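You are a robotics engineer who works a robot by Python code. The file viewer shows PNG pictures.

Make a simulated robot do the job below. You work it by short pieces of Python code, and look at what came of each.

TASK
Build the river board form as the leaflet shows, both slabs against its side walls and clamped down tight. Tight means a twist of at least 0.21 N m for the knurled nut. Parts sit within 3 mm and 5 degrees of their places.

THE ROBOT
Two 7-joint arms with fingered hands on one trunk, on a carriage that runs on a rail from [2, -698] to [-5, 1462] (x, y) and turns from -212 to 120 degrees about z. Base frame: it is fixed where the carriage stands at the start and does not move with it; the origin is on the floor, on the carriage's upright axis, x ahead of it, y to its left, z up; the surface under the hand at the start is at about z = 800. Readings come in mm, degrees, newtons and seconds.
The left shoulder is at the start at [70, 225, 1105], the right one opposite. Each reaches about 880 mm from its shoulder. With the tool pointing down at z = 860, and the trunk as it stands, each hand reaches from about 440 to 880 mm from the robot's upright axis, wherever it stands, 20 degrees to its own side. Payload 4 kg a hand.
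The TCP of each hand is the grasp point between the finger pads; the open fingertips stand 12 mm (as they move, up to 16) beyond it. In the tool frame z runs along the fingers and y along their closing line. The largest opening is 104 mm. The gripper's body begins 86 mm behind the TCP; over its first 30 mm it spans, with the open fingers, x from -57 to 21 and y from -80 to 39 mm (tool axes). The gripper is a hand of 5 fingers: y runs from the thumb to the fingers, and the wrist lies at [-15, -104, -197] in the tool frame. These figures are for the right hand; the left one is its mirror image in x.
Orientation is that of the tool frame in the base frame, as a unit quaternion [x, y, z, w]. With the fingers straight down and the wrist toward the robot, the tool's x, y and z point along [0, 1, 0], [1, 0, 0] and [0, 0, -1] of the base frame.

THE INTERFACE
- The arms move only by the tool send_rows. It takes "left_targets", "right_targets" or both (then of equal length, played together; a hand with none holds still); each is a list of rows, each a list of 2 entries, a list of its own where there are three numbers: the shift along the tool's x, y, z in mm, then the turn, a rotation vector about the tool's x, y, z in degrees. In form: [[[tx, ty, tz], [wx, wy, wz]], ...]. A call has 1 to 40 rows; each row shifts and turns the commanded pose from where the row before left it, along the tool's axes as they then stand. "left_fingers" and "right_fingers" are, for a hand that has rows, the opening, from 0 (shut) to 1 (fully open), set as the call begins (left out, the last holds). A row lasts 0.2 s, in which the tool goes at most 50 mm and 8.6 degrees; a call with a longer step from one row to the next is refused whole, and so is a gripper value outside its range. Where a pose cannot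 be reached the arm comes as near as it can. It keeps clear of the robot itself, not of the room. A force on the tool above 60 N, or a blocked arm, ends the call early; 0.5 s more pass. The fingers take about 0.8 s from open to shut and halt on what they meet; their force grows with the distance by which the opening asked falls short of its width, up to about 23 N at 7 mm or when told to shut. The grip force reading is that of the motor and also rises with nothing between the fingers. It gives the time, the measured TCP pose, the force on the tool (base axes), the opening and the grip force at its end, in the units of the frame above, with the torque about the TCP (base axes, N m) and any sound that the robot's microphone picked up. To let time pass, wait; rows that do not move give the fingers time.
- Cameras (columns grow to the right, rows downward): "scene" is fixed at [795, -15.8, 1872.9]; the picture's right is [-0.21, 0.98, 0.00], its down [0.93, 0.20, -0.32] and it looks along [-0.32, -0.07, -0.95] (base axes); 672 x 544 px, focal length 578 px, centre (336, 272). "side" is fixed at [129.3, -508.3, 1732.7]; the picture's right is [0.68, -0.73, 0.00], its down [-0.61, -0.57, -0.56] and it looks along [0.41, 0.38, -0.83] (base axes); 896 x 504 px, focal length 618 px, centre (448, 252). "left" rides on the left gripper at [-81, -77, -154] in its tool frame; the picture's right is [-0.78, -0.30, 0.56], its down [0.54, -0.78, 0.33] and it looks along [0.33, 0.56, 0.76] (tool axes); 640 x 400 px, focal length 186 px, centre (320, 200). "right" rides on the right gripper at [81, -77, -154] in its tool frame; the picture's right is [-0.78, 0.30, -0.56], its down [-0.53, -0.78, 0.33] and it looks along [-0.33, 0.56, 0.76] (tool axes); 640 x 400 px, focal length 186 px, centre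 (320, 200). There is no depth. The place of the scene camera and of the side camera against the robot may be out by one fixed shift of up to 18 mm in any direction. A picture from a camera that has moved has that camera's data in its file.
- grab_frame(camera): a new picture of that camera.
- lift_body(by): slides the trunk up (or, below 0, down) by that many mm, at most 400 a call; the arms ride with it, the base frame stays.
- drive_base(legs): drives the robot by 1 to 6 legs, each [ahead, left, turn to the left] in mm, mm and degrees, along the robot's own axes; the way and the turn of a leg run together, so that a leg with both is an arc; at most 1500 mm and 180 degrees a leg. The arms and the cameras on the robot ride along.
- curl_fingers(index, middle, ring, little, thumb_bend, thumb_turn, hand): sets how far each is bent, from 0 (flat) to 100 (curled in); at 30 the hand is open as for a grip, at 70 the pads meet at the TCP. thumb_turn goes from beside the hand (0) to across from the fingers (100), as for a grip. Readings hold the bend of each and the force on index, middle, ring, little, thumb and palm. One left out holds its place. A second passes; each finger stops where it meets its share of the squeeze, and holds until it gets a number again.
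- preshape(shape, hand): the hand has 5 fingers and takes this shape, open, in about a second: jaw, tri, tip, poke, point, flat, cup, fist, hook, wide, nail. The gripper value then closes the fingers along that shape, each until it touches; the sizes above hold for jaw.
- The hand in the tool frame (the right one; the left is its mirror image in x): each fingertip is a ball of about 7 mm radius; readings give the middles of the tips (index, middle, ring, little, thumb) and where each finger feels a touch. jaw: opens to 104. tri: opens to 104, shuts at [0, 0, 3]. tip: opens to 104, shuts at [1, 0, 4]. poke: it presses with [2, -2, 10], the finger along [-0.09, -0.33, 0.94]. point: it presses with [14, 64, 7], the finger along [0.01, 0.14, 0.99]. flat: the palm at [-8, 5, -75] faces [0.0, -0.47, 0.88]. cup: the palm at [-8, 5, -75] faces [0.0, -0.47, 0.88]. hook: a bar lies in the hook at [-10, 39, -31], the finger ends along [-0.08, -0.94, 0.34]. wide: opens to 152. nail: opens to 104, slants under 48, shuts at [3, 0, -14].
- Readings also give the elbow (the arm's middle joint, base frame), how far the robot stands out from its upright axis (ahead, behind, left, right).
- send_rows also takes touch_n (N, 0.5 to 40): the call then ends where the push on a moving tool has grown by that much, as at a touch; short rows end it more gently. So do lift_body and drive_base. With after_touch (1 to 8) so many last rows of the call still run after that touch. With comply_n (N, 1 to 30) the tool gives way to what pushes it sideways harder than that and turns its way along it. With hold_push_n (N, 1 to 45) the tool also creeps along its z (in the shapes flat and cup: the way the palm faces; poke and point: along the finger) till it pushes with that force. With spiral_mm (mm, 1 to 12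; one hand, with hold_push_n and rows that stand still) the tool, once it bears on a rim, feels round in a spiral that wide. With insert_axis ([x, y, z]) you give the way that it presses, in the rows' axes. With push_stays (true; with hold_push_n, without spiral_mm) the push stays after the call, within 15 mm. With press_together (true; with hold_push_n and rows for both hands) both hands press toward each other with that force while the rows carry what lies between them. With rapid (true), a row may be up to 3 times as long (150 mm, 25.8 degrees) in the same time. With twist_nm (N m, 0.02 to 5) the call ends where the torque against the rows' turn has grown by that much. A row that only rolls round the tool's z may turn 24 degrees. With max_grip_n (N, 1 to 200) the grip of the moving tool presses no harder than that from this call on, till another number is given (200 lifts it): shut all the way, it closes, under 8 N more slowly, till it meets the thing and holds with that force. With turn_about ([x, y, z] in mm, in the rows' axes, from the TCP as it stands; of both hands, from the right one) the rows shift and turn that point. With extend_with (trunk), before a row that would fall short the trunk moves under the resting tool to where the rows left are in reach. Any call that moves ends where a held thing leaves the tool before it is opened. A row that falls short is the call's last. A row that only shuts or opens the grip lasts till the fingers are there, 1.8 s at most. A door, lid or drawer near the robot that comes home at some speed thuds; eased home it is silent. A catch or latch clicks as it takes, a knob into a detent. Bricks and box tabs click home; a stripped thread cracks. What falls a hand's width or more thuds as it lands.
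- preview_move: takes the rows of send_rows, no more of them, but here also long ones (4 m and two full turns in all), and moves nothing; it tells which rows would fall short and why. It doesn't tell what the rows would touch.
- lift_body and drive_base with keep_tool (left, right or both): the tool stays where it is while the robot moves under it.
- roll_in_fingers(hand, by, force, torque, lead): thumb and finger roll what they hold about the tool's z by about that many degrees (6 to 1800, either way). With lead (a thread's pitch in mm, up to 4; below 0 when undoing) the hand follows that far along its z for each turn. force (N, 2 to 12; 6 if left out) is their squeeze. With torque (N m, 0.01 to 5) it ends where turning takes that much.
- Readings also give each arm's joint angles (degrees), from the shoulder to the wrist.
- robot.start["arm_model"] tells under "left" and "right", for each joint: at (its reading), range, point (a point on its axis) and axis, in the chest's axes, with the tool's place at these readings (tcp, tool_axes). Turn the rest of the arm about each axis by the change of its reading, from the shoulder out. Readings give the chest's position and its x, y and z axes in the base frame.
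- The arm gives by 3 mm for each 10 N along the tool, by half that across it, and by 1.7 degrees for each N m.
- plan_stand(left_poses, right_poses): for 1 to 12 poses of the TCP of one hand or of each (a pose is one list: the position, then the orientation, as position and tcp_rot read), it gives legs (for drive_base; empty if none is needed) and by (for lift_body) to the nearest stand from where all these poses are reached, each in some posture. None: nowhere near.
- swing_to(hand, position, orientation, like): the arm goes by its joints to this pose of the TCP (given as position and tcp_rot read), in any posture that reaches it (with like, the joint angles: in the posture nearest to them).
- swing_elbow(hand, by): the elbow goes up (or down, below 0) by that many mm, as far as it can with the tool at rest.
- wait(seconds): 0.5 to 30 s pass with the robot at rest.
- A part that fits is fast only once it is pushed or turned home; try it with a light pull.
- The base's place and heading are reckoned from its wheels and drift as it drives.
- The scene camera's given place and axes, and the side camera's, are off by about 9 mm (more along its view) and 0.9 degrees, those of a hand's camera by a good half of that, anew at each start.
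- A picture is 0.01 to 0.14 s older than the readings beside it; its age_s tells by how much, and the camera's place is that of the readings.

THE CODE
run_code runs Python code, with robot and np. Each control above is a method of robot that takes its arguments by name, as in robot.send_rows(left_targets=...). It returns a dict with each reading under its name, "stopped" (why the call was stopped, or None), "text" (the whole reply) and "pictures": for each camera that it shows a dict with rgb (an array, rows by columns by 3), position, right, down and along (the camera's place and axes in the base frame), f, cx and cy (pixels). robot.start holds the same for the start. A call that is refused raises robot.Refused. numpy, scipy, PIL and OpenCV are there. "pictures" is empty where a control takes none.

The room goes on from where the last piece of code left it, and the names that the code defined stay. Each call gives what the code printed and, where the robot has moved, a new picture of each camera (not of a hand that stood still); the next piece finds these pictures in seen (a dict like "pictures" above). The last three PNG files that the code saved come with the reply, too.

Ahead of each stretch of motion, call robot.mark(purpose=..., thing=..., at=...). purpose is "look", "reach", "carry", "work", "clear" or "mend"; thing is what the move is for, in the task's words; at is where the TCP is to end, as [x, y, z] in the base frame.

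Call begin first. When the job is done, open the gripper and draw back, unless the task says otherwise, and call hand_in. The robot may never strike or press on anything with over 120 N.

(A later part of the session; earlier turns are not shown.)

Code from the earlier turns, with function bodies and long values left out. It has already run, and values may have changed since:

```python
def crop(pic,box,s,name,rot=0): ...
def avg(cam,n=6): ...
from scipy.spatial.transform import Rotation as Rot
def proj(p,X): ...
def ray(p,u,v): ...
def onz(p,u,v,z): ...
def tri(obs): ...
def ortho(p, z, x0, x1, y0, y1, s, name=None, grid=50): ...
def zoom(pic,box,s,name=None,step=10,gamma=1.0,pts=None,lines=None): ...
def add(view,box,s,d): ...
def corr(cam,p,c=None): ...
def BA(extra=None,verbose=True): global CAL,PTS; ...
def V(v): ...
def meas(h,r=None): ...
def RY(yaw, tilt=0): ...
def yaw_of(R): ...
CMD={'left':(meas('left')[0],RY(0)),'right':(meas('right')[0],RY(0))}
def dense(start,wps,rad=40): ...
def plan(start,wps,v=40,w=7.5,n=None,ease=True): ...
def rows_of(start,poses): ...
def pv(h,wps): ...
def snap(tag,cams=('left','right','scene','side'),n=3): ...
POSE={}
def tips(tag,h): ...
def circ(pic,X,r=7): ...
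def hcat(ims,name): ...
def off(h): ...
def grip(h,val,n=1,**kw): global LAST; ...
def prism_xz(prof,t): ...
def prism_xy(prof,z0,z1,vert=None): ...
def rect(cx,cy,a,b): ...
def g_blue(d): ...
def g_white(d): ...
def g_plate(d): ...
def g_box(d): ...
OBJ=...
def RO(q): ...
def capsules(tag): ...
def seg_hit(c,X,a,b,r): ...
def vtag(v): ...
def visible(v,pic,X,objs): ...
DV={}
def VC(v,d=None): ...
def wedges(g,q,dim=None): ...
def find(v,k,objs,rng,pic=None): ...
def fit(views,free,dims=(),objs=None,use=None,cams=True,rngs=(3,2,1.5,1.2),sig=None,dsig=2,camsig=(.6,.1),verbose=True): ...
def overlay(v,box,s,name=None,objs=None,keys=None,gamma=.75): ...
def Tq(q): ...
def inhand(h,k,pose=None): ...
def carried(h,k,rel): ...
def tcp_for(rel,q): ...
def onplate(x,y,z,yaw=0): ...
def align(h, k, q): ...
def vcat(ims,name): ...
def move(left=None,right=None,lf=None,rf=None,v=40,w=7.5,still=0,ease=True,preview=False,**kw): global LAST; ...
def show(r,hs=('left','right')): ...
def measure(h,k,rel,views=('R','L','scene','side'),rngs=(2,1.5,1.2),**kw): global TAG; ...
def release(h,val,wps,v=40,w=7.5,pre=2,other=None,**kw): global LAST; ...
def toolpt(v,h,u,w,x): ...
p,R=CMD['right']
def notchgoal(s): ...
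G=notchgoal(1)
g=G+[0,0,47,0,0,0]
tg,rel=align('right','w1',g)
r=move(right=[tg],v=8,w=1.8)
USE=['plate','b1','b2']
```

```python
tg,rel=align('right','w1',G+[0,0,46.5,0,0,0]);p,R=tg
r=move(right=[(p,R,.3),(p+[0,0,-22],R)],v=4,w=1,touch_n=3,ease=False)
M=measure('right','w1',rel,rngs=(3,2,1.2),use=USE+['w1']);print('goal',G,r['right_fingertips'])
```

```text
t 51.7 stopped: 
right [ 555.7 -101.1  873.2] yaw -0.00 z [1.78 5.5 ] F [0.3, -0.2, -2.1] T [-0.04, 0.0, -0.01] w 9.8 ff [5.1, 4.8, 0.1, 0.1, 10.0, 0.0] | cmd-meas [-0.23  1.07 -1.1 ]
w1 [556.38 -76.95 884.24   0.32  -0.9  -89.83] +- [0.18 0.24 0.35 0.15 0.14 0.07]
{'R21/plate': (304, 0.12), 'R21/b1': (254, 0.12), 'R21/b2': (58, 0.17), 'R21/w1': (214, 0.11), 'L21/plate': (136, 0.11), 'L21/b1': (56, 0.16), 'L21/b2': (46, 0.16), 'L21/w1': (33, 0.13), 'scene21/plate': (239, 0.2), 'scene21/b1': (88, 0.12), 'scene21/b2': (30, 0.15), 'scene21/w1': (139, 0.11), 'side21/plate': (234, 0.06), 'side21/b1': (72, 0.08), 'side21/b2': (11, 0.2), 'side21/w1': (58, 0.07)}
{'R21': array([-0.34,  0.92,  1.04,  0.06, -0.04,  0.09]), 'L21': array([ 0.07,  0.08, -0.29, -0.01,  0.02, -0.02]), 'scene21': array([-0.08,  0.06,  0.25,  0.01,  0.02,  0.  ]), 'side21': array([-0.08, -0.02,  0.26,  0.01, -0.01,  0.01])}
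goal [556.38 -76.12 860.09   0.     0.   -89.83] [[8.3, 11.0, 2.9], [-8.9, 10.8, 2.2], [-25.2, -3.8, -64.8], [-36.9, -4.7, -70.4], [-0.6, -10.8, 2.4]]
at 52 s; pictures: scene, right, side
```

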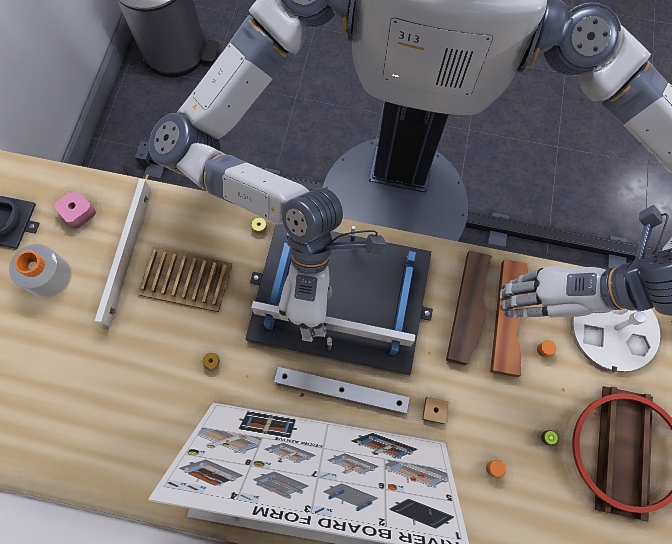

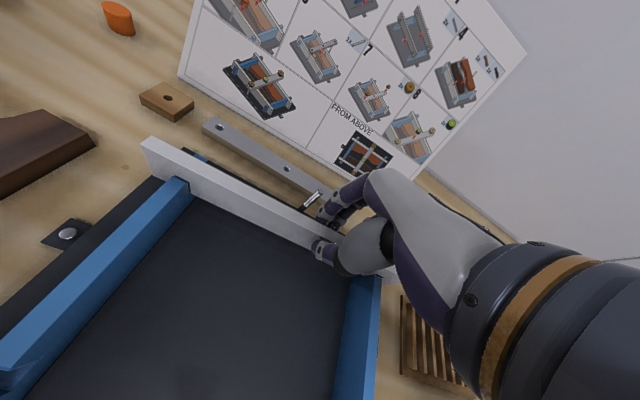

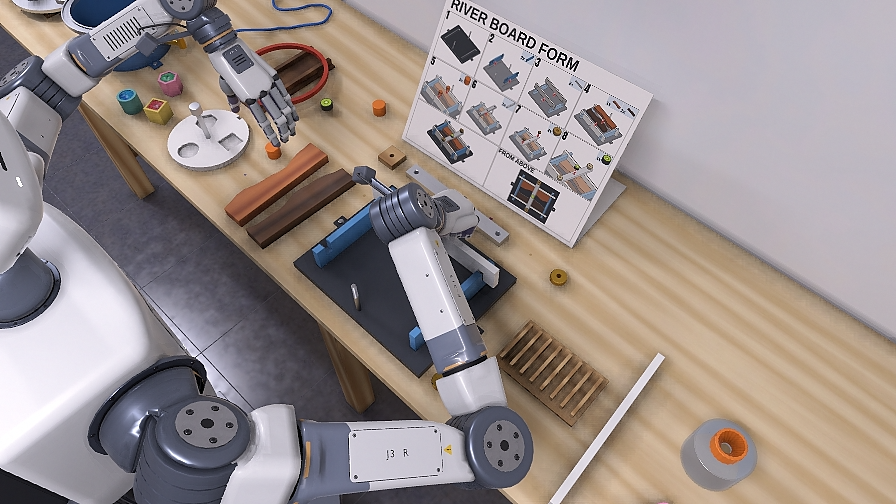

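```python
tg,rel=align('right','w1',G+[0,0.2,24.3,0,0.2,0]);p,R=tg
r=move(right=[(p,R,.3),(p+[0,0,-27],R)],v=3,w=1,touch_n=5,ease=False)
M=measure('right','w1',rel,rngs=(3,2,1.2),use=USE+['w1']);print('goal',G,r['right_fingertips'])
```

```text
t 54.1 stopped: 
right [556.3 -99.3 849.4] yaw -0.10 z [1.7  6.55] F [1.0, -0.3, 2.5] T [-0.07, 0.02, -0.01] w 9.9 ff [5.9, 5.3, 0.1, 0.1, 10.5, 0.0] | cmd-meas [-0.9   0.51 -4.62]
w1 [556.12 -75.68 860.44   0.16   0.01 -89.88] +- [0.18 0.25 0.36 0.16 0.14 0.07]
{'R22/plate': (319, 0.16), 'R22/b1': (274, 0.32), 'R22/b2': (13, 0.22), 'R22/w1': (195, 0.12), 'L22/plate': (137, 0.08), 'L22/b1': (54, 0.16), 'L22/b2': (44, 0.19), 'L22/w1': (27, 0.05), 'scene22/plate': (257, 0.27), 'scene22/b1': (92, 0.17), 'scene22/b2': (41, 0.15), 'scene22/w1': (127, 0.12), 'side22/plate': (228, 0.09), 'side22/b1': (75, 0.09), 'side22/b2': (29, 0.18), 'side22/w1': (53, 0.09)}
{'R22': array([ 0.37,  0.34,  1.23,  0.03, -0.14,  0.19]), 'L22': array([ 0.05, -0.08, -0.1 , -0.01,  0.03, -0.01]), 'scene22': array([-0.18, -0.  ,  0.12,  0.02,  0.02,  0.03]), 'side22': array([ 0.02,  0.06,  0.15,  0.  , -0.01,  0.04])}
goal [556.38 -76.12 860.09   0.     0.   -89.83] [[8.3, 11.0, 2.9], [-8.9, 10.8, 2.2], [-25.2, -3.8, -64.8], [-36.9, -4.7, -70.4], [-0.6, -10.8, 2.4]]
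at 54 s; pictures: scene, right, side
```

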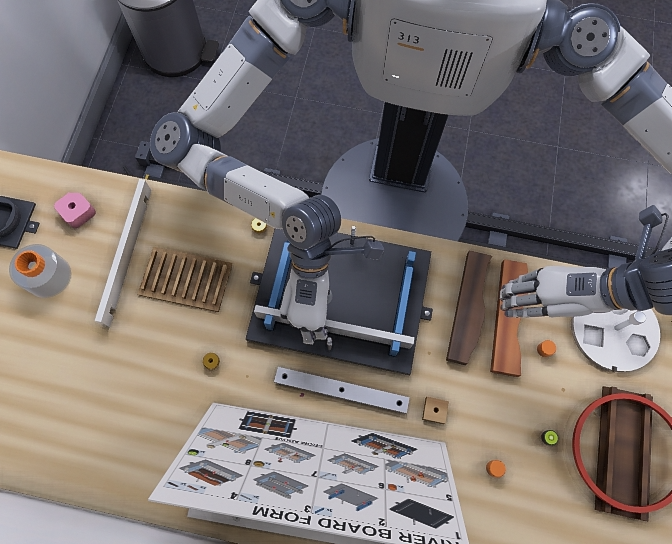

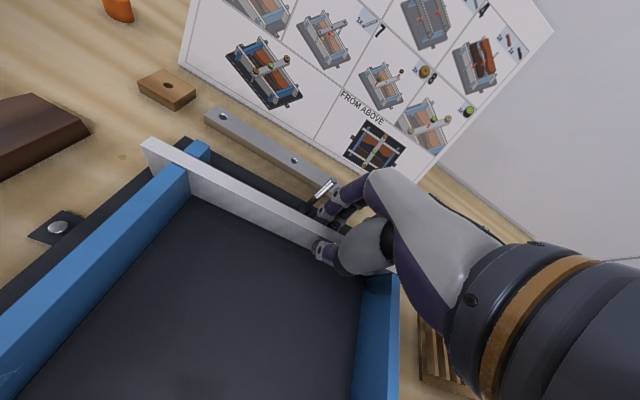

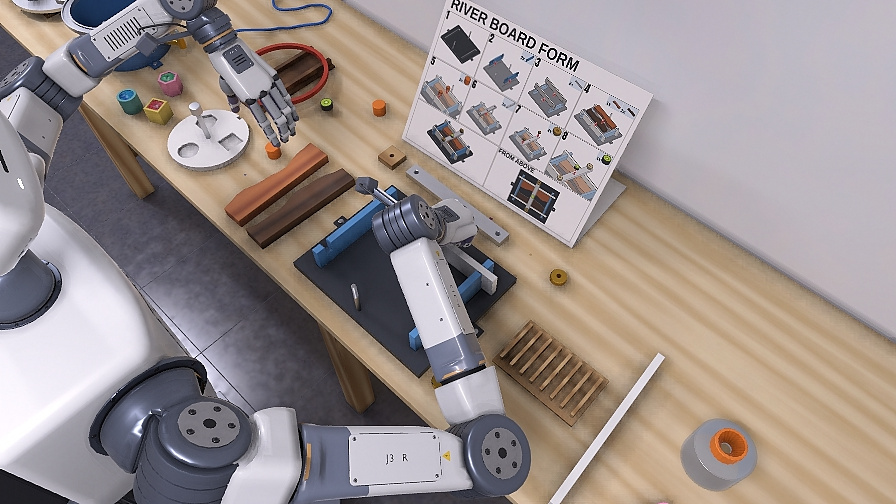

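```python
CMD['right']=(CMD['right'][0]+[0,0,1.2],CMD['right'][1])
OBJ['w1'][1][3:5]=0;USE=['plate','b1','b2','w1']
robot.mark(purpose='reach',thing='second white side wall',at=[517,-498,837])
p,R=CMD['right']
r=release('right',0.26,[(p+[0,-6,62],R,30),([530,-330,925],RY(65),60),([517.4,-497.8,905],RY(92),30),([517.4,-497.8,837],RY(92))],v=40,w=7.5)
M=measure('right',['w2','w1','b1','b2'],None,rngs=(2,1.2),use=USE+['w2'],sig={k:[3,3,3,.1,.1,2] for k in OBJ});print(r['right_fingertips'])
```

```text
t 60.3 stopped: 
right [ 515.3 -497.7  836.8] yaw 92.06 z [-0.11 -0.12] F [-0.5, 0.8, 0.1] T [0.0, 0.05, 0.01] w 26.8 ff [0.0, 0.0, 0.1, 0.0, 0.0, 0.0] | cmd-meas [ 2.1 -0.1  0.2]
w2 [ 491.39 -498.9   845.19   -0.1    -0.05    1.99] +- [0.32 0.18 0.33 0.09 0.08 0.06]
w1 [556.31 -75.22 860.26   0.07  -0.01 -89.81] +- [0.13 0.31 0.25 0.09 0.08 0.06]
b1 [484.99  40.47 860.07  -0.     0.     0.1 ] +- [0.24 0.16 0.24 0.1  0.09 0.14]
b2 [ 485.52 -191.34  860.18    0.     -0.     -0.07] +- [0.2  0.14 0.19 0.1  0.09 0.11]
{'R23/plate': (199, 0.1), 'R23/b1': (78, 0.3), 'R23/b2': (109, 0.12), 'R23/w1': (79, 0.18), 'R23/w2': (249, 0.09), 'L23/plate': (146, 0.08), 'L23/b1': (56, 0.16), 'L23/b2': (63, 0.1), 'L23/w1': (58, 0.11), 'L23/w2': (76, 0.31), 'scene23/plate': (353, 0.25), 'scene23/b1': (88, 0.13), 'scene23/b2': (85, 0.09), 'scene23/w1': (192, 0.09), 'scene23/w2': (141, 0.11), 'side23/plate': (413, 0.08), 'side23/b1': (112, 0.06), 'side23/b2': (114, 0.05), 'side23/w1': (194, 0.07), 'side23/w2': (19, 0.04)}
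{'R23': array([-1.32,  0.06,  0.84,  0.06, -0.09,  0.01]), 'L23': array([ 0.26,  0.13, -0.13,  0.01,  0.03, -0.05]), 'scene23': array([-0.08,  0.17,  0.06,  0.02,  0.02, -0.01]), 'side23': array([-0.1 , -0.1 ,  0.31,  0.01, -0.01, -0.  ])}
[[8.6, 19.6, 3.6], [-9.7, 20.8, 4.0], [-24.7, -7.0, -55.1], [-37.5, -8.0, -62.4], [0.1, -22.0, 2.1]]
at 60 s; pictures: scene, right, side
```

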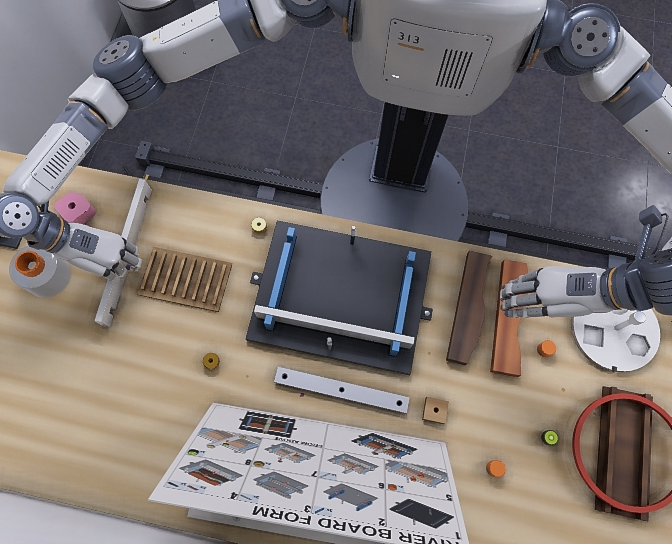

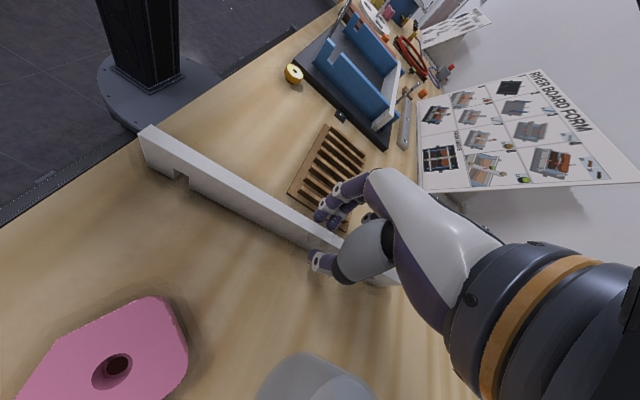

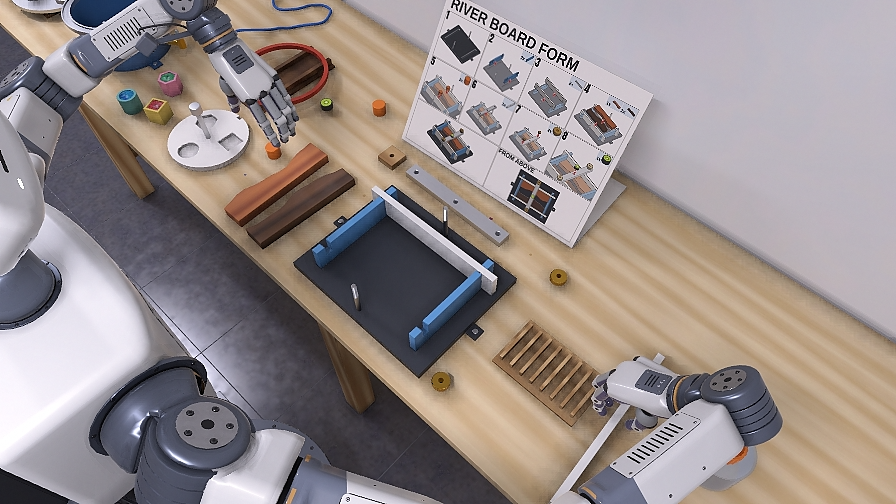

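```python
r=grip('right',0.0,max_grip_n=12)
rel0=inhand('right','w2')
sag=Rot.from_euler('x',1.7,degrees=True)*Rot.from_euler('y',-5.0,degrees=True)
# check the sign on the first white wall's hand pose
Rh=POSE[20]['right'][1];relw1=Rh.inv()*RO(np.array([0,0,0,0.06,-0.24,-89.77]))
dR=relw1*rel0[1].inv();print(np.degrees(dR.as_rotvec()))
c=np.array([0,0,3.]);rel=(c+dR.apply(rel0[0]-c),relw1)
G=notchgoal(-1);print(G)
p,R=tcp_for(rel,G+[0,0,56,0,0,0]);print(p,yaw_of(R))
robot.mark(purpose='carry',thing='second white side wall',at=p.round().tolist())
wp=[(CMD['right'][0]+[0,0,85],RY(92),40),([465,-270,962],RY(35),60),([p[0],p[1],962],R,25),(p,R)]
move(right=wp,v=35,w=6.5,preview=True)
r=move(right=wp,v=35,w=6.5)
M=measure('right','w2',rel,rngs=(6,4,3,2,1.2),use=USE+['w2']);print('goal',G,r['right_fingertips'])
overlay('R%d'%TAG,(60,40,460,400),3.5,'a.png',keys=USE+['w2']);
```

```text
t 62.0 stopped: 
right [ 515.5 -497.5  836.7] yaw 91.95 z [-0.11 -0.12] F [0.0, -0.3, 0.3] T [-0.02, 0.04, 0.0] w 5.5 ff [7.3, 4.1, 0.0, 0.0, 11.5, 0.1] | cmd-meas [ 1.9 -0.3  0.3]
[[8.9, 7.8, 3.2], [-8.1, 9.5, 3.3], [-25.0, -6.2, -60.9], [-36.1, -7.7, -65.6], [-0.8, -13.3, 2.9]]
[ 1.74 -5.58 -0.11]
[414.26 -75.45 860.13   0.     0.   -89.87]
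[414.8  -99.87 907.6 ] -0.11052905830393522
21 every row is in reach
right fingertips at the last pose, as now bent (base frame): [[423.0, -91.0, 905.0], [424.0, -108.0, 905.0], [406.0, -131.0, 966.0], [405.0, -142.0, 970.0], [402.0, -100.0, 905.0]]
t 66.6 stopped: 
right [ 415.1 -100.7  906.5] yaw 0.09 z [1.45 5.35] F [0.4, 0.1, -1.9] T [-0.03, 0.01, 0.01] w 5.4 ff [5.8, 5.4, 0.0, 0.1, 11.3, 0.1] | cmd-meas [-0.3   0.83  1.1 ]
w2 [411.51 -76.31 915.3    0.58  -0.89 -87.27] +- [0.14 0.23 0.31 0.15 0.15 0.06]
{'R24/plate': (184, 0.1), 'R24/b1': (120, 0.12), 'R24/b2': (1, 0.32), 'R24/w1': (154, 0.12), 'R24/w2': (226, 0.1), 'L24/plate': (141, 0.08), 'L24/b1': (49, 0.17), 'L24/b2': (45, 0.11), 'L24/w1': (58, 0.08), 'L24/w2': (44, 0.11), 'scene24/plate': (296, 0.27), 'scene24/b1': (84, 0.12), 'scene24/b2': (74, 0.08), 'scene24/w1': (192, 0.09), 'scene24/w2': (154, 0.16), 'side24/plate': (165, 0.09), 'side24/b1': (52, 0.03), 'side24/b2': (63, 0.04), 'side24/w1': (191, 0.05)}
{'R24': array([-0.04,  0.07,  0.89,  0.01,  0.04,  0.06]), 'L24': array([ 0.04, -0.  , -0.13,  0.  ,  0.04, -0.04]), 'scene24': array([-0.03,  0.19,  0.12,  0.02,  0.02, -0.  ]), 'side24': array([-0.11, -0.04,  0.11,  0.01, -0.01,  0.  ])}
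goal [414.26 -75.45 860.13   0.     0.   -89.87] [[8.5, 7.9, 5.1], [-8.0, 9.4, 3.7], [-24.3, -4.5, -65.5], [-36.6, -6.6, -70.6], [-0.8, -13.3, 2.9]]
at 67 s; pictures: scene, right, side, a.png
```

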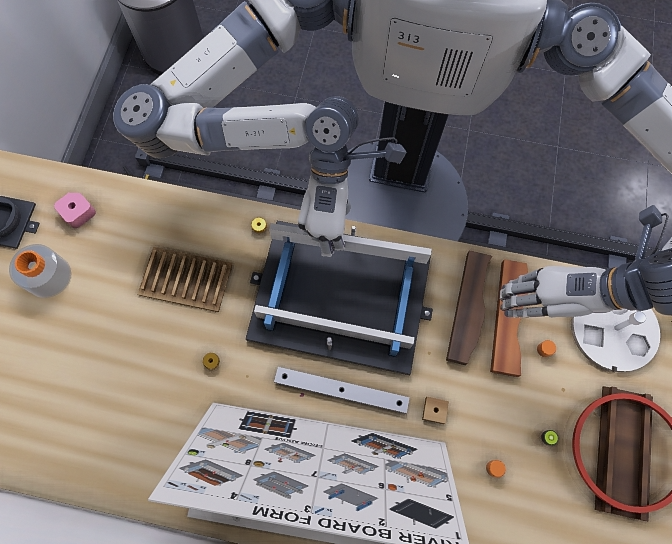

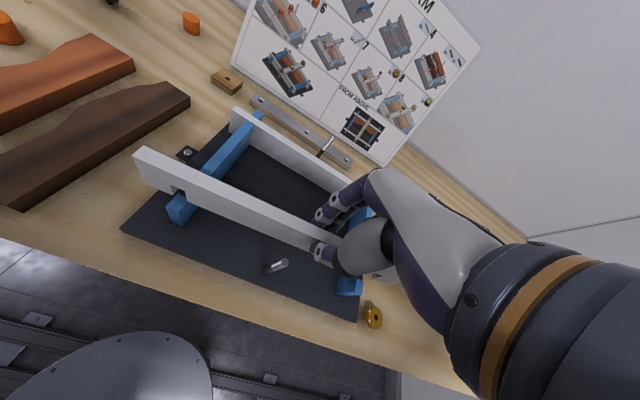

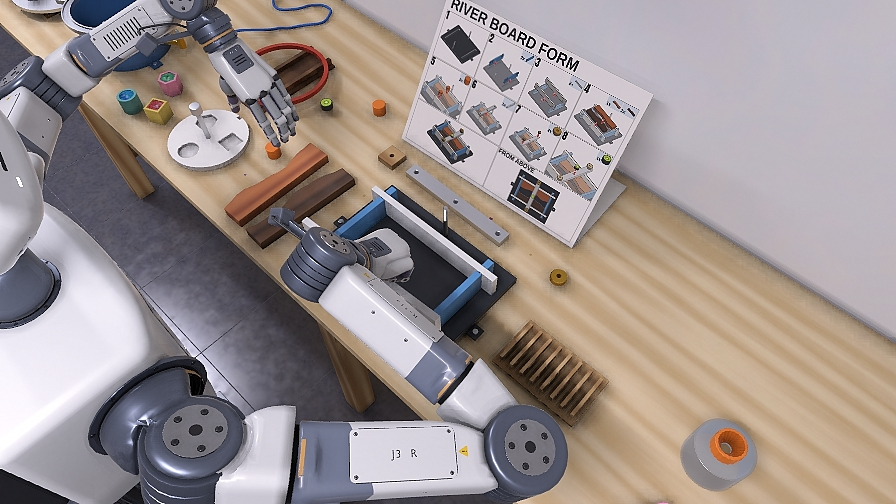

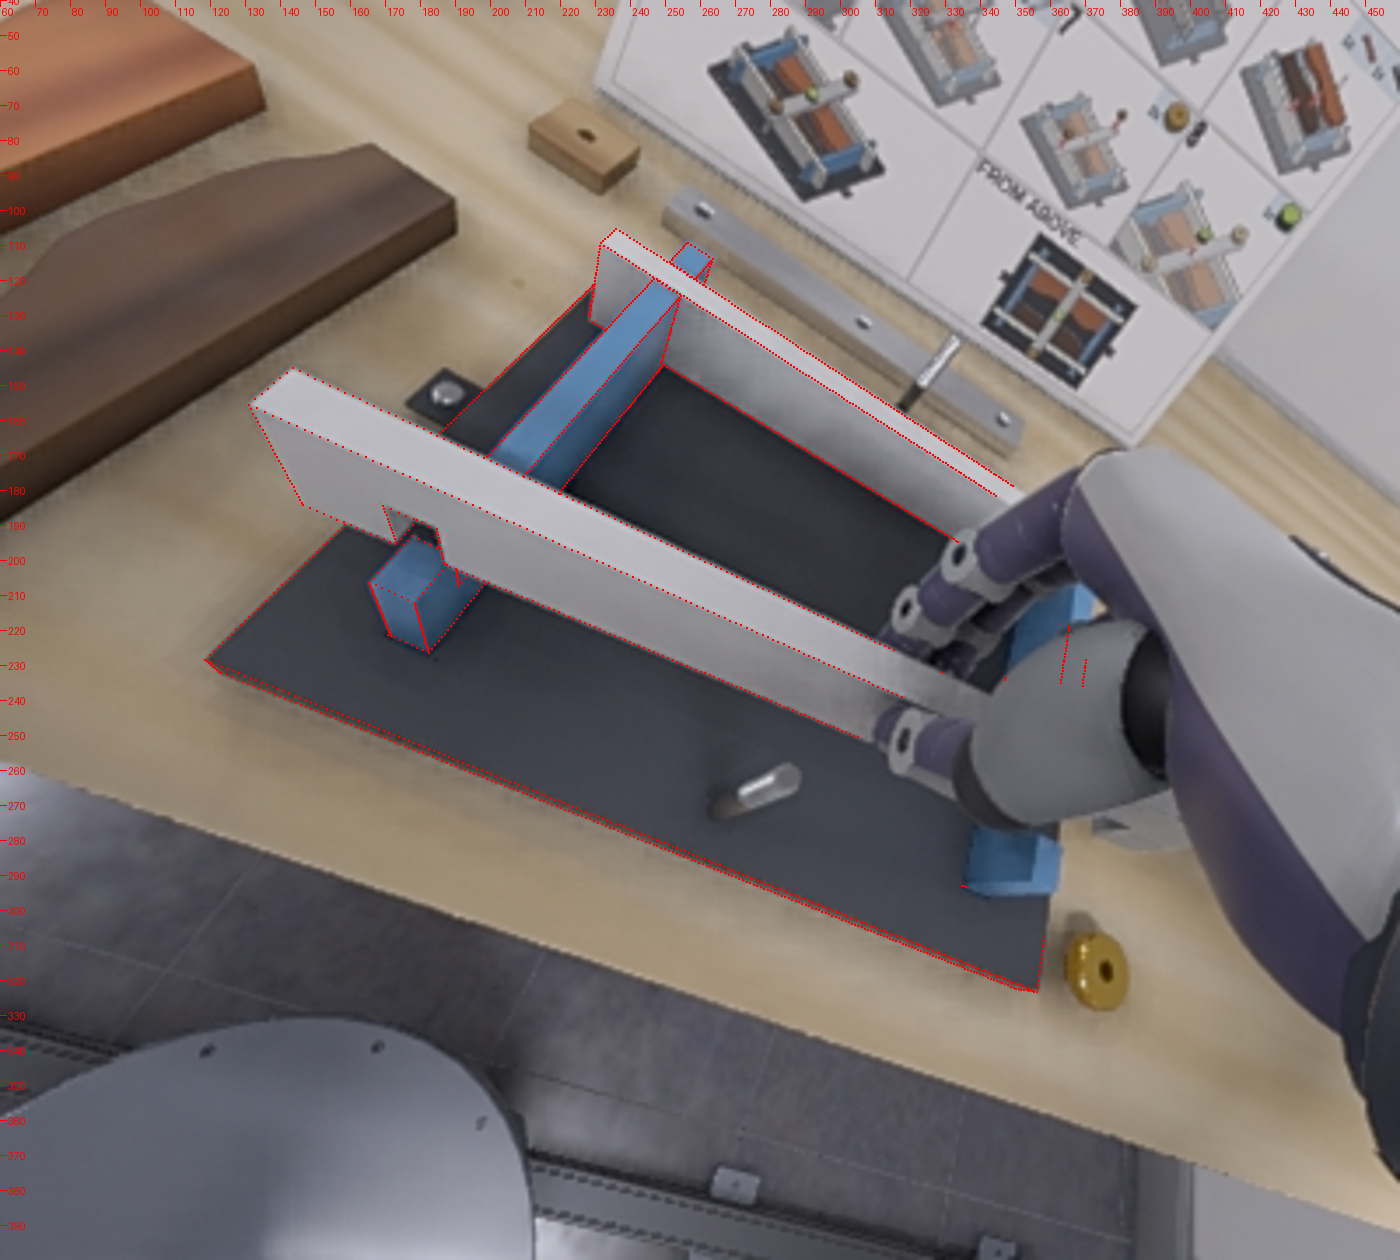

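```python
tg,rel=align('right','w2',G+[0,0,47.5,0,0.2,0])
r=move(right=[tg],v=4,w=1.2)
M=measure('right','w2',rel,rngs=(4,3,2,1.2),use=USE+['w2']);print('goal',G,r['right_fingertips'])
```

```text
t 67.8 stopped: 
right [414.9 -98.9 899.7] yaw -2.58 z [1.28 6.77] F [0.0, -0.1, -1.7] T [-0.05, -0.04, 0.01] w 5.3 ff [6.6, 5.3, 0.0, 0.0, 11.8, 0.0] | cmd-meas [ 1.44 -0.08 -0.26]
w2 [411.17 -71.58 918.08   2.35  -2.96 -88.87] +- [0.17 0.56 0.41 0.41 0.22 0.09]
{'R25/plate': (145, 0.11), 'R25/b1': (125, 0.12), 'R25/w1': (163, 0.1), 'R25/w2': (61, 0.43), 'L25/plate': (141, 0.09), 'L25/b1': (48, 0.16), 'L25/b2': (40, 0.12), 'L25/w1': (58, 0.09), 'L25/w2': (44, 0.37), 'scene25/plate': (311, 0.23), 'scene25/b1': (82, 0.13), 'scene25/b2': (78, 0.06), 'scene25/w1': (192, 0.1), 'scene25/w2': (97, 0.19), 'side25/plate': (169, 0.09), 'side25/b1': (56, 0.03), 'side25/b2': (64, 0.04), 'side25/w1': (191, 0.06)}
{'R25': array([-0.8 ,  0.01,  0.4 , -0.03, -0.14,  0.02]), 'L25': array([ 0.14,  0.01, -0.18,  0.02,  0.02, -0.02]), 'scene25': array([-0.04,  0.14,  0.2 ,  0.01,  0.02, -0.02]), 'side25': array([-0.11, -0.05,  0.13,  0.01, -0.01,  0.  ])}
goal [414.26 -75.45 860.13   0.     0.   -89.87] [[9.1, 8.4, 4.7], [-8.0, 9.4, 3.7], [-24.3, -4.5, -65.5], [-36.6, -6.6, -70.6], [0.8, -13.3, 3.4]]
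at 68 s; pictures: scene, right, side
```

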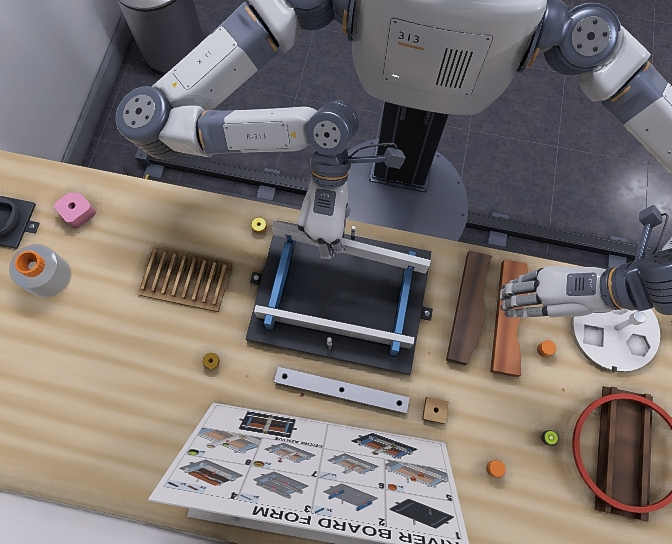

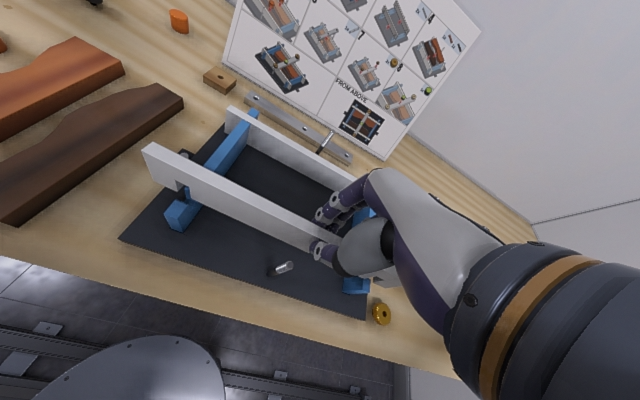

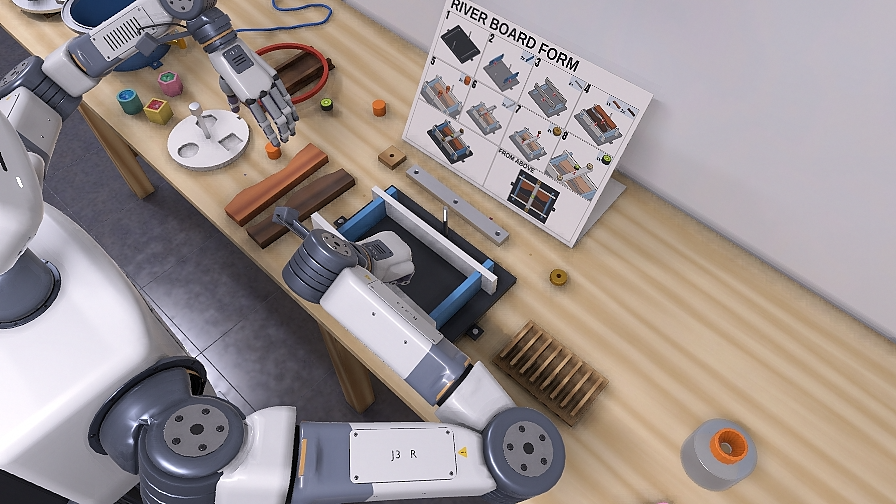

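```python
def search_yaw(k,views,pivot,rng=np.arange(-8,8.1,1),prng=(0,)):
    q0=OBJ[k][1].copy();best=None
    for pa in prng:
      for a in rng:
        Rz=Rot.from_euler('z',a,degrees=True)*RO(q0)*Rot.from_euler('y',pa,degrees=True)*RO(q0).inv()
        OBJ[k][1]=np.concatenate([pivot+Rz.apply(q0[:3]-pivot),(Rz*RO(q0)).as_euler('xyz',degrees=True)]);sc=0
        for v in views:
            m=find(v,k,OBJ,2)
            if m: sc+=m['w'].sum()
        if best is None or sc>best[0]: best=(sc,OBJ[k][1].copy(),a,pa)
    OBJ[k][1]=best[1];print('search',best[2:])
def measure(h,k,rel,views=('R','L','scene','side'),rngs=(2,1.5,1.2),search=False,new=True,**kw):
    global TAG
    if new: TAG=max(POSE)+1;snap(TAG)
    if rel is not None: carried(h,k,rel)
    for c in views:
        DV.pop(c+str(TAG),None)
        prev=[v for v in DV if v.rstrip('0123456789')==c]
        if c in('scene','side') and prev: DV[c+str(TAG)]=DV[prev[-1]].copy()
    vs=[c+str(TAG) for c in views]
    if search: search_yaw(k,[h[0].upper()+str(TAG),'scene'+str(TAG)],meas(h)[0],prng=(-2,0,2))
    return fit(vs,[k] if isinstance(k,str) else k,rngs=rngs,**kw)
M=measure('right','w2',rel,rngs=(3,2,1.2),use=USE+['w2'],search=True,new=False);print('goal',G)
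overlay('R%d'%TAG,(100,80,420,340),4,'a.png',keys=USE+['w2']);
```

```text
search (np.float64(-4.0), -2)
w2 [416.49 -73.98 907.66  -2.47  -0.69 -92.61] +- [0.13 0.21 0.3  0.16 0.14 0.06]
{'R25/plate': (151, 0.09), 'R25/b1': (132, 0.11), 'R25/w1': (163, 0.12), 'R25/w2': (220, 0.13), 'L25/plate': (140, 0.12), 'L25/b1': (49, 0.18), 'L25/b2': (40, 0.12), 'L25/w1': (58, 0.07), 'L25/w2': (92, 0.12), 'scene25/plate': (314, 0.23), 'scene25/b1': (84, 0.14), 'scene25/b2': (78, 0.07), 'scene25/w1': (192, 0.09), 'scene25/w2': (147, 0.11), 'side25/plate': (169, 0.09), 'side25/b1': (56, 0.03), 'side25/b2': (64, 0.04), 'side25/w1': (191, 0.06), 'side25/w2': (5, 0.65)}
{'R25': array([-1.02,  0.22,  0.53,  0.01, -0.12,  0.05]), 'L25': array([-0.27,  0.17, -0.03,  0.02,  0.06, -0.06]), 'scene25': array([-0.04,  0.15,  0.05,  0.02,  0.02, -0.02]), 'side25': array([-0.13, -0.02,  0.09,  0.01, -0.01, -0.01])}
goal [414.26 -75.45 860.13   0.     0.   -89.87]
at 68 s; pictures: a.png
```

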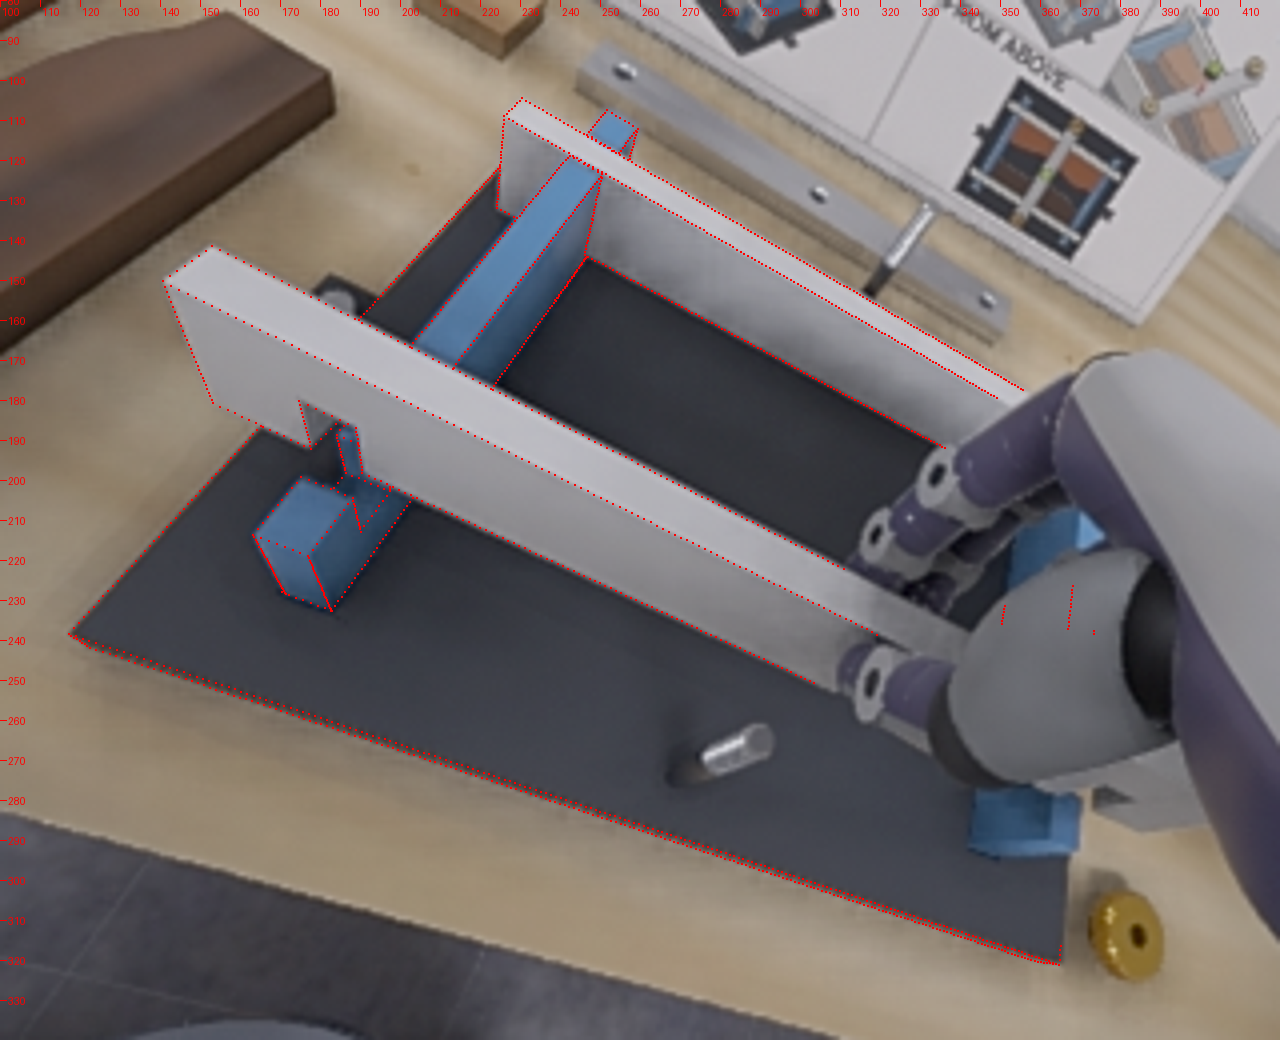

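```python
tg,rel=align('right','w2',G+[0,0,47,0,0.2,0])
r=move(right=[tg],v=4,w=1.5,ease=False)
M=measure('right','w2',rel,rngs=(3,2,1.2),use=USE+['w2'],search=True);print('goal',G,r['right_fingertips'])
```

```text
t 68.8 stopped: 
right [ 414.7 -100.9  898.7] yaw -0.15 z [3.39 7.76] F [0.4, -0.5, -1.7] T [-0.02, 0.03, 0.01] w 5.3 ff [6.6, 5.3, 0.0, 0.0, 11.9, 0.0] | cmd-meas [ 0.96  0.53 -0.19]
search (np.float64(0.0), -2)
w2 [413.98 -76.69 906.61   0.     0.1  -90.  ] +- [0.12 0.22 0.26 0.16 0.13 0.06]
{'R26/plate': (190, 0.08), 'R26/b1': (117, 0.13), 'R26/w1': (153, 0.13), 'R26/w2': (219, 0.13), 'L26/plate': (145, 0.1), 'L26/b1': (50, 0.18), 'L26/b2': (41, 0.14), 'L26/w1': (56, 0.05), 'L26/w2': (84, 0.14), 'scene26/plate': (318, 0.24), 'scene26/b1': (82, 0.13), 'scene26/b2': (76, 0.09), 'scene26/w1': (192, 0.09), 'scene26/w2': (151, 0.12), 'side26/plate': (191, 0.09), 'side26/b1': (65, 0.04), 'side26/b2': (70, 0.04), 'side26/w1': (191, 0.06), 'side26/w2': (34, 0.09)}
{'R26': array([-0.33, -0.23,  0.56,  0.09, -0.04,  0.03]), 'L26': array([-0.11, -0.33,  0.33,  0.01,  0.09,  0.01]), 'scene26': array([-0.07,  0.19,  0.17,  0.02,  0.02, -0.01]), 'side26': array([-0.18, -0.02,  0.13,  0.01, -0.01,  0.01])}
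goal [414.26 -75.45 860.13   0.     0.   -89.87] [[9.1, 8.4, 4.7], [-8.0, 9.4, 3.7], [-24.3, -4.5, -65.5], [-36.6, -6.6, -70.6], [0.8, -13.3, 3.4]]
at 69 s; pictures: scene, side
```

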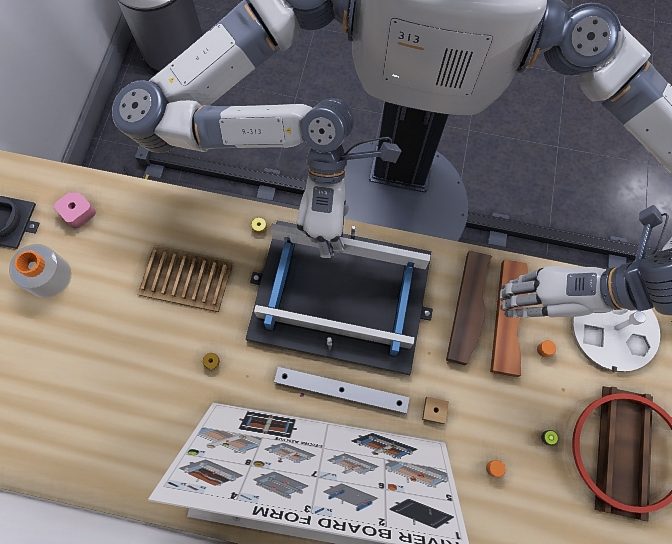

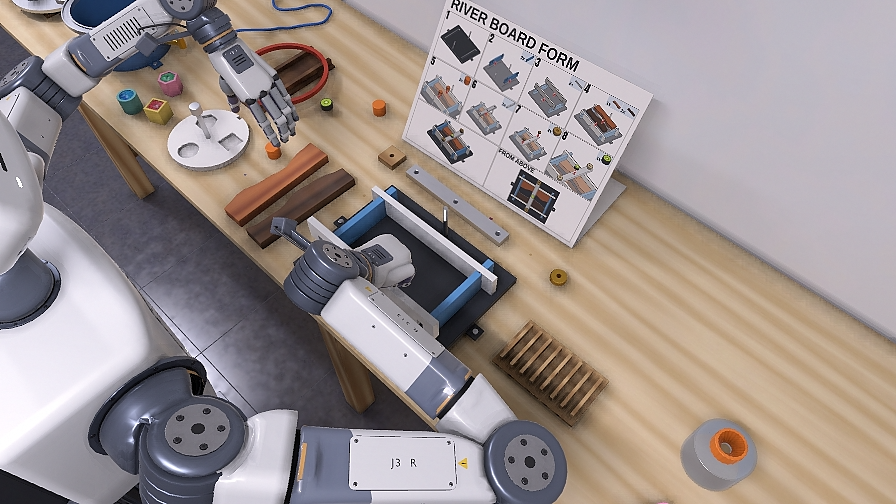

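```python
tg,rel=align('right','w2',G+[0,0,46.5,0,0.2,0]);p,R=tg
r=move(right=[(p+[0,-0.8,-1],R,.3),(p+[0,0,-21.5],R)],v=4,w=1,touch_n=3,ease=False)
M=measure('right','w2',rel,rngs=(3,2,1.2),use=USE+['w2'],search=True);print('goal',G,r['right_fingertips'])
```

```text
t 70.4 stopped: 
right [417.1 -98.  877.4] yaw -0.15 z [3.39 7.76] F [0.0, -1.1, -1.2] T [-0.03, -0.02, 0.01] w 5.3 ff [6.5, 5.8, 0.1, 0.0, 12.3, 0.0] | cmd-meas [-1.11 -1.12 -0.41]
search (np.float64(1.0), -2)
w2 [414.86 -74.22 884.65   0.01  -0.67 -89.3 ] +- [0.11 0.24 0.26 0.16 0.13 0.06]
{'R27/plate': (224, 0.08), 'R27/b1': (130, 0.12), 'R27/w1': (163, 0.16), 'R27/w2': (204, 0.11), 'L27/plate': (134, 0.1), 'L27/b1': (49, 0.17), 'L27/b2': (38, 0.1), 'L27/w1': (56, 0.07), 'L27/w2': (75, 0.11), 'scene27/plate': (312, 0.24), 'scene27/b1': (80, 0.12), 'scene27/b2': (79, 0.22), 'scene27/w1': (191, 0.09), 'scene27/w2': (140, 0.11), 'side27/plate': (196, 0.1), 'side27/b1': (70, 0.09), 'side27/b2': (70, 0.21), 'side27/w1': (192, 0.06), 'side27/w2': (36, 0.04)}
{'R27': array([-0.63, -0.01, -0.21,  0.05, -0.01,  0.05]), 'L27': array([-0.01, -0.37,  0.3 ,  0.01,  0.08,  0.01]), 'scene27': array([-0.16,  0.13, -0.23,  0.02,  0.02, -0.01]), 'side27': array([ 0.12,  0.19, -0.26,  0.02, -0.02,  0.01])}
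goal [414.26 -75.45 860.13   0.     0.   -89.87] [[9.1, 8.4, 4.7], [-8.0, 9.4, 3.7], [-24.3, -4.5, -65.5], [-36.6, -6.6, -70.6], [0.7, -12.6, 3.3]]
at 70 s; pictures: scene, right, side
```

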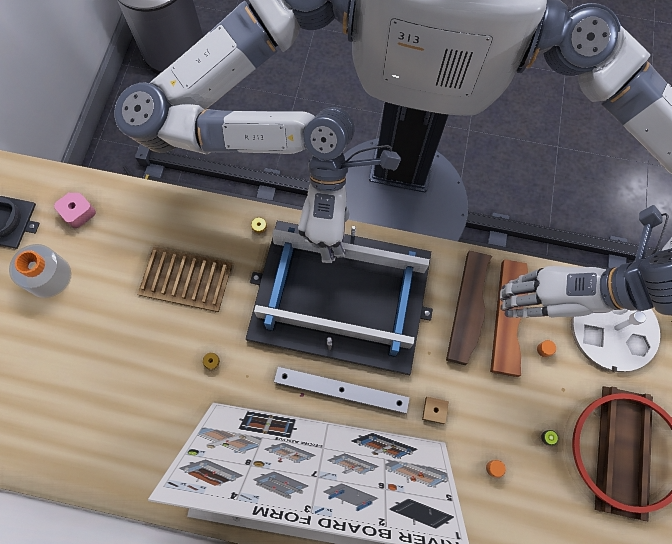

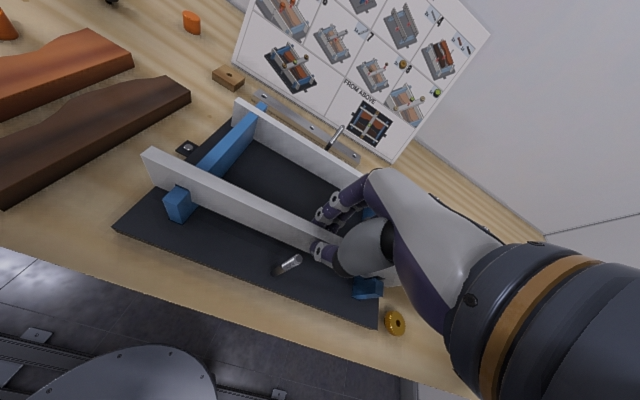

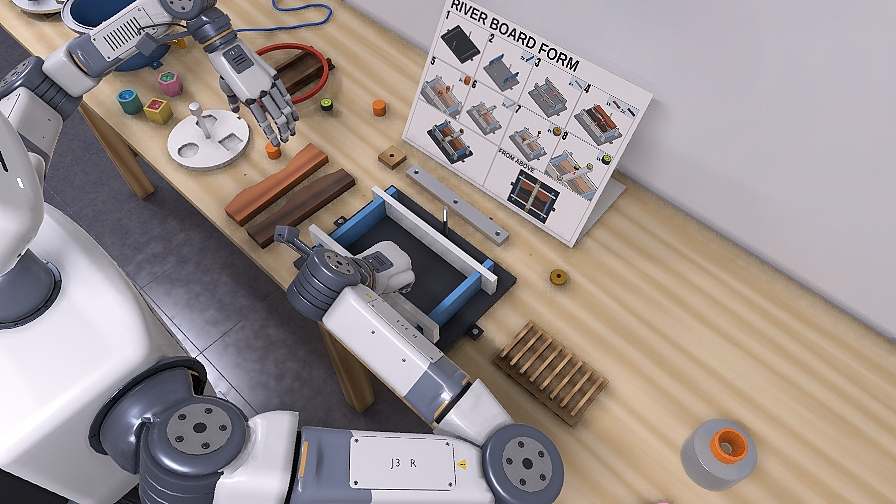

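```python
tg,rel=align('right','w2',G+[0,0.3,24.5,0,-0.2,0]);p,R=tg
r=move(right=[(p,R,.1),(p+[0,0,-5],R)],v=1.5,w=.5,touch_n=3,ease=False)
M=measure('right','w2',rel,rngs=(3,2,1.2),use=USE+['w2'],search=True);print('goal',G,r['right_fingertips'])
```

```text
t 71.7 stopped: 
right [ 415.1 -100.   872.7] yaw -0.24 z [3.31 8.16] F [1.0, -0.3, -0.8] T [-0.04, -0.01, -0.03] w 5.3 ff [7.0, 5.5, 0.0, 0.1, 12.0, 0.0] | cmd-meas [ 0.04 -0.01 -0.93]
search (np.float64(-1.0), 2)
w2 [413.79 -75.45 880.82   0.14   0.59 -89.91] +- [0.11 0.24 0.25 0.16 0.13 0.06]
{'R28/plate': (226, 0.1), 'R28/b1': (131, 0.12), 'R28/w1': (169, 0.16), 'R28/w2': (210, 0.12), 'L28/plate': (133, 0.1), 'L28/b1': (49, 0.17), 'L28/b2': (39, 0.13), 'L28/w1': (56, 0.05), 'L28/w2': (78, 0.14), 'scene28/plate': (314, 0.23), 'scene28/b1': (85, 0.13), 'scene28/b2': (76, 0.07), 'scene28/w1': (192, 0.09), 'scene28/w2': (145, 0.14), 'side28/plate': (202, 0.09), 'side28/b1': (70, 0.04), 'side28/b2': (74, 0.03), 'side28/w1': (192, 0.06), 'side28/w2': (43, 0.06)}
{'R28': array([-0.97,  1.21,  0.28, -0.06, -0.06,  0.01]), 'L28': array([-0.13, -0.37,  0.34,  0.01,  0.09,  0.  ]), 'scene28': array([-0.07,  0.2 ,  0.08,  0.02,  0.02, -0.01]), 'side28': array([-0.12, -0.02,  0.12,  0.01, -0.01,  0.  ])}
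goal [414.26 -75.45 860.13   0.     0.   -89.87] [[9.1, 8.4, 4.7], [-8.0, 9.4, 3.7], [-24.3, -4.5, -65.5], [-36.6, -6.6, -70.6], [0.7, -12.6, 3.3]]
at 72 s; pictures: scene, right, side
```

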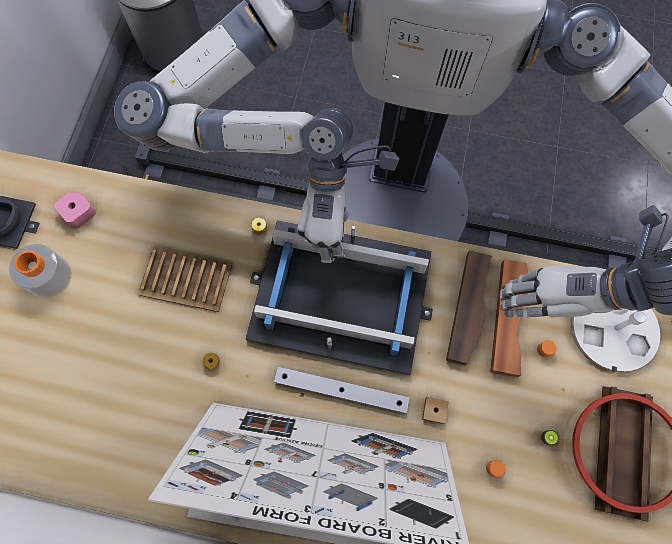

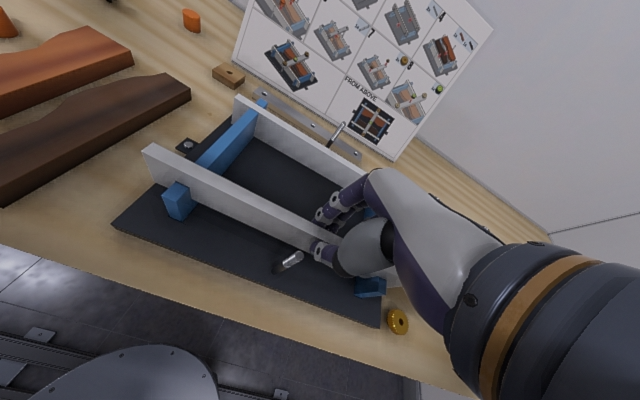

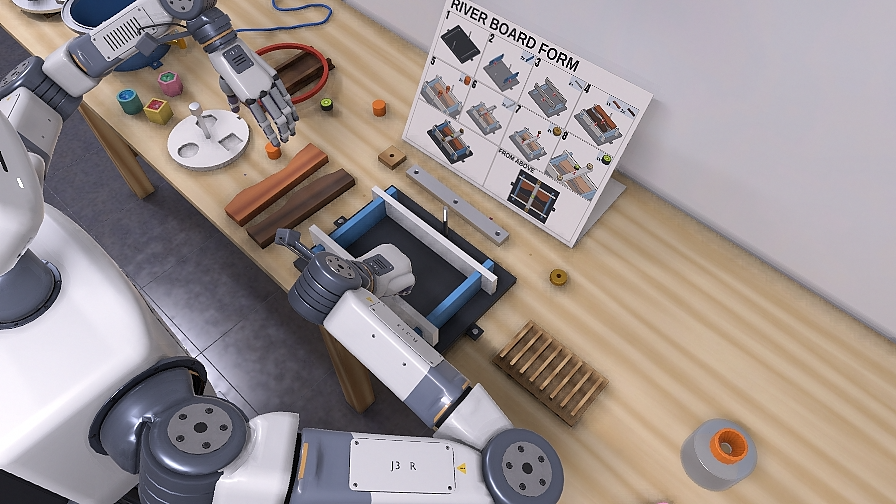

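```python
rel=inhand('right','w2');p,R=CMD['right'];R2=Rot.from_euler('z',-0.15,degrees=True)*R
r=move(right=[(p+[0.6,0,0],R2,.1),(p+[0.5,0,-6],R2)],v=2,w=.5,touch_n=3,ease=False)
M=measure('right','w2',rel,rngs=(3,2,1.2),use=USE+['w2'],search=True,verbose=False);print(OBJ['w2'][1],'goal',G,r['right_fingertips'])
q=OBJ['w2'][1]
if not r['stopped'] and abs(q[4])<1.2:
    rel=inhand('right','w2');p,R=CMD['right']
    r=move(right=[(p+[0,0,G[2]-q[2]-2.5],R)],v=3.5,touch_n=5,ease=False)
    M=measure('right','w2',rel,rngs=(3,2,1.2),use=USE+['w2'],search=True,verbose=False);print(OBJ['w2'][1],'goal',G)
```

```text
t 73.0 stopped: 
right [ 414.8 -100.4  867. ] yaw -0.73 z [3.43 8.07] F [0.0, -1.9, -0.2] T [0.01, -0.03, -0.04] w 5.3 ff [7.0, 5.5, 0.1, 0.1, 12.5, 0.0] | cmd-meas [ 0.84  0.39 -1.23]
search (np.float64(0.0), 2)
[413.98 -77.08 875.59   0.1    2.89 -89.74] goal [414.26 -75.45 860.13   0.     0.   -89.87] [[9.1, 8.4, 4.7], [-8.0, 9.4, 3.7], [-24.3, -4.5, -65.5], [-36.6, -6.6, -70.6], [0.7, -12.6, 3.3]]
at 73 s; pictures: scene, right, side
```

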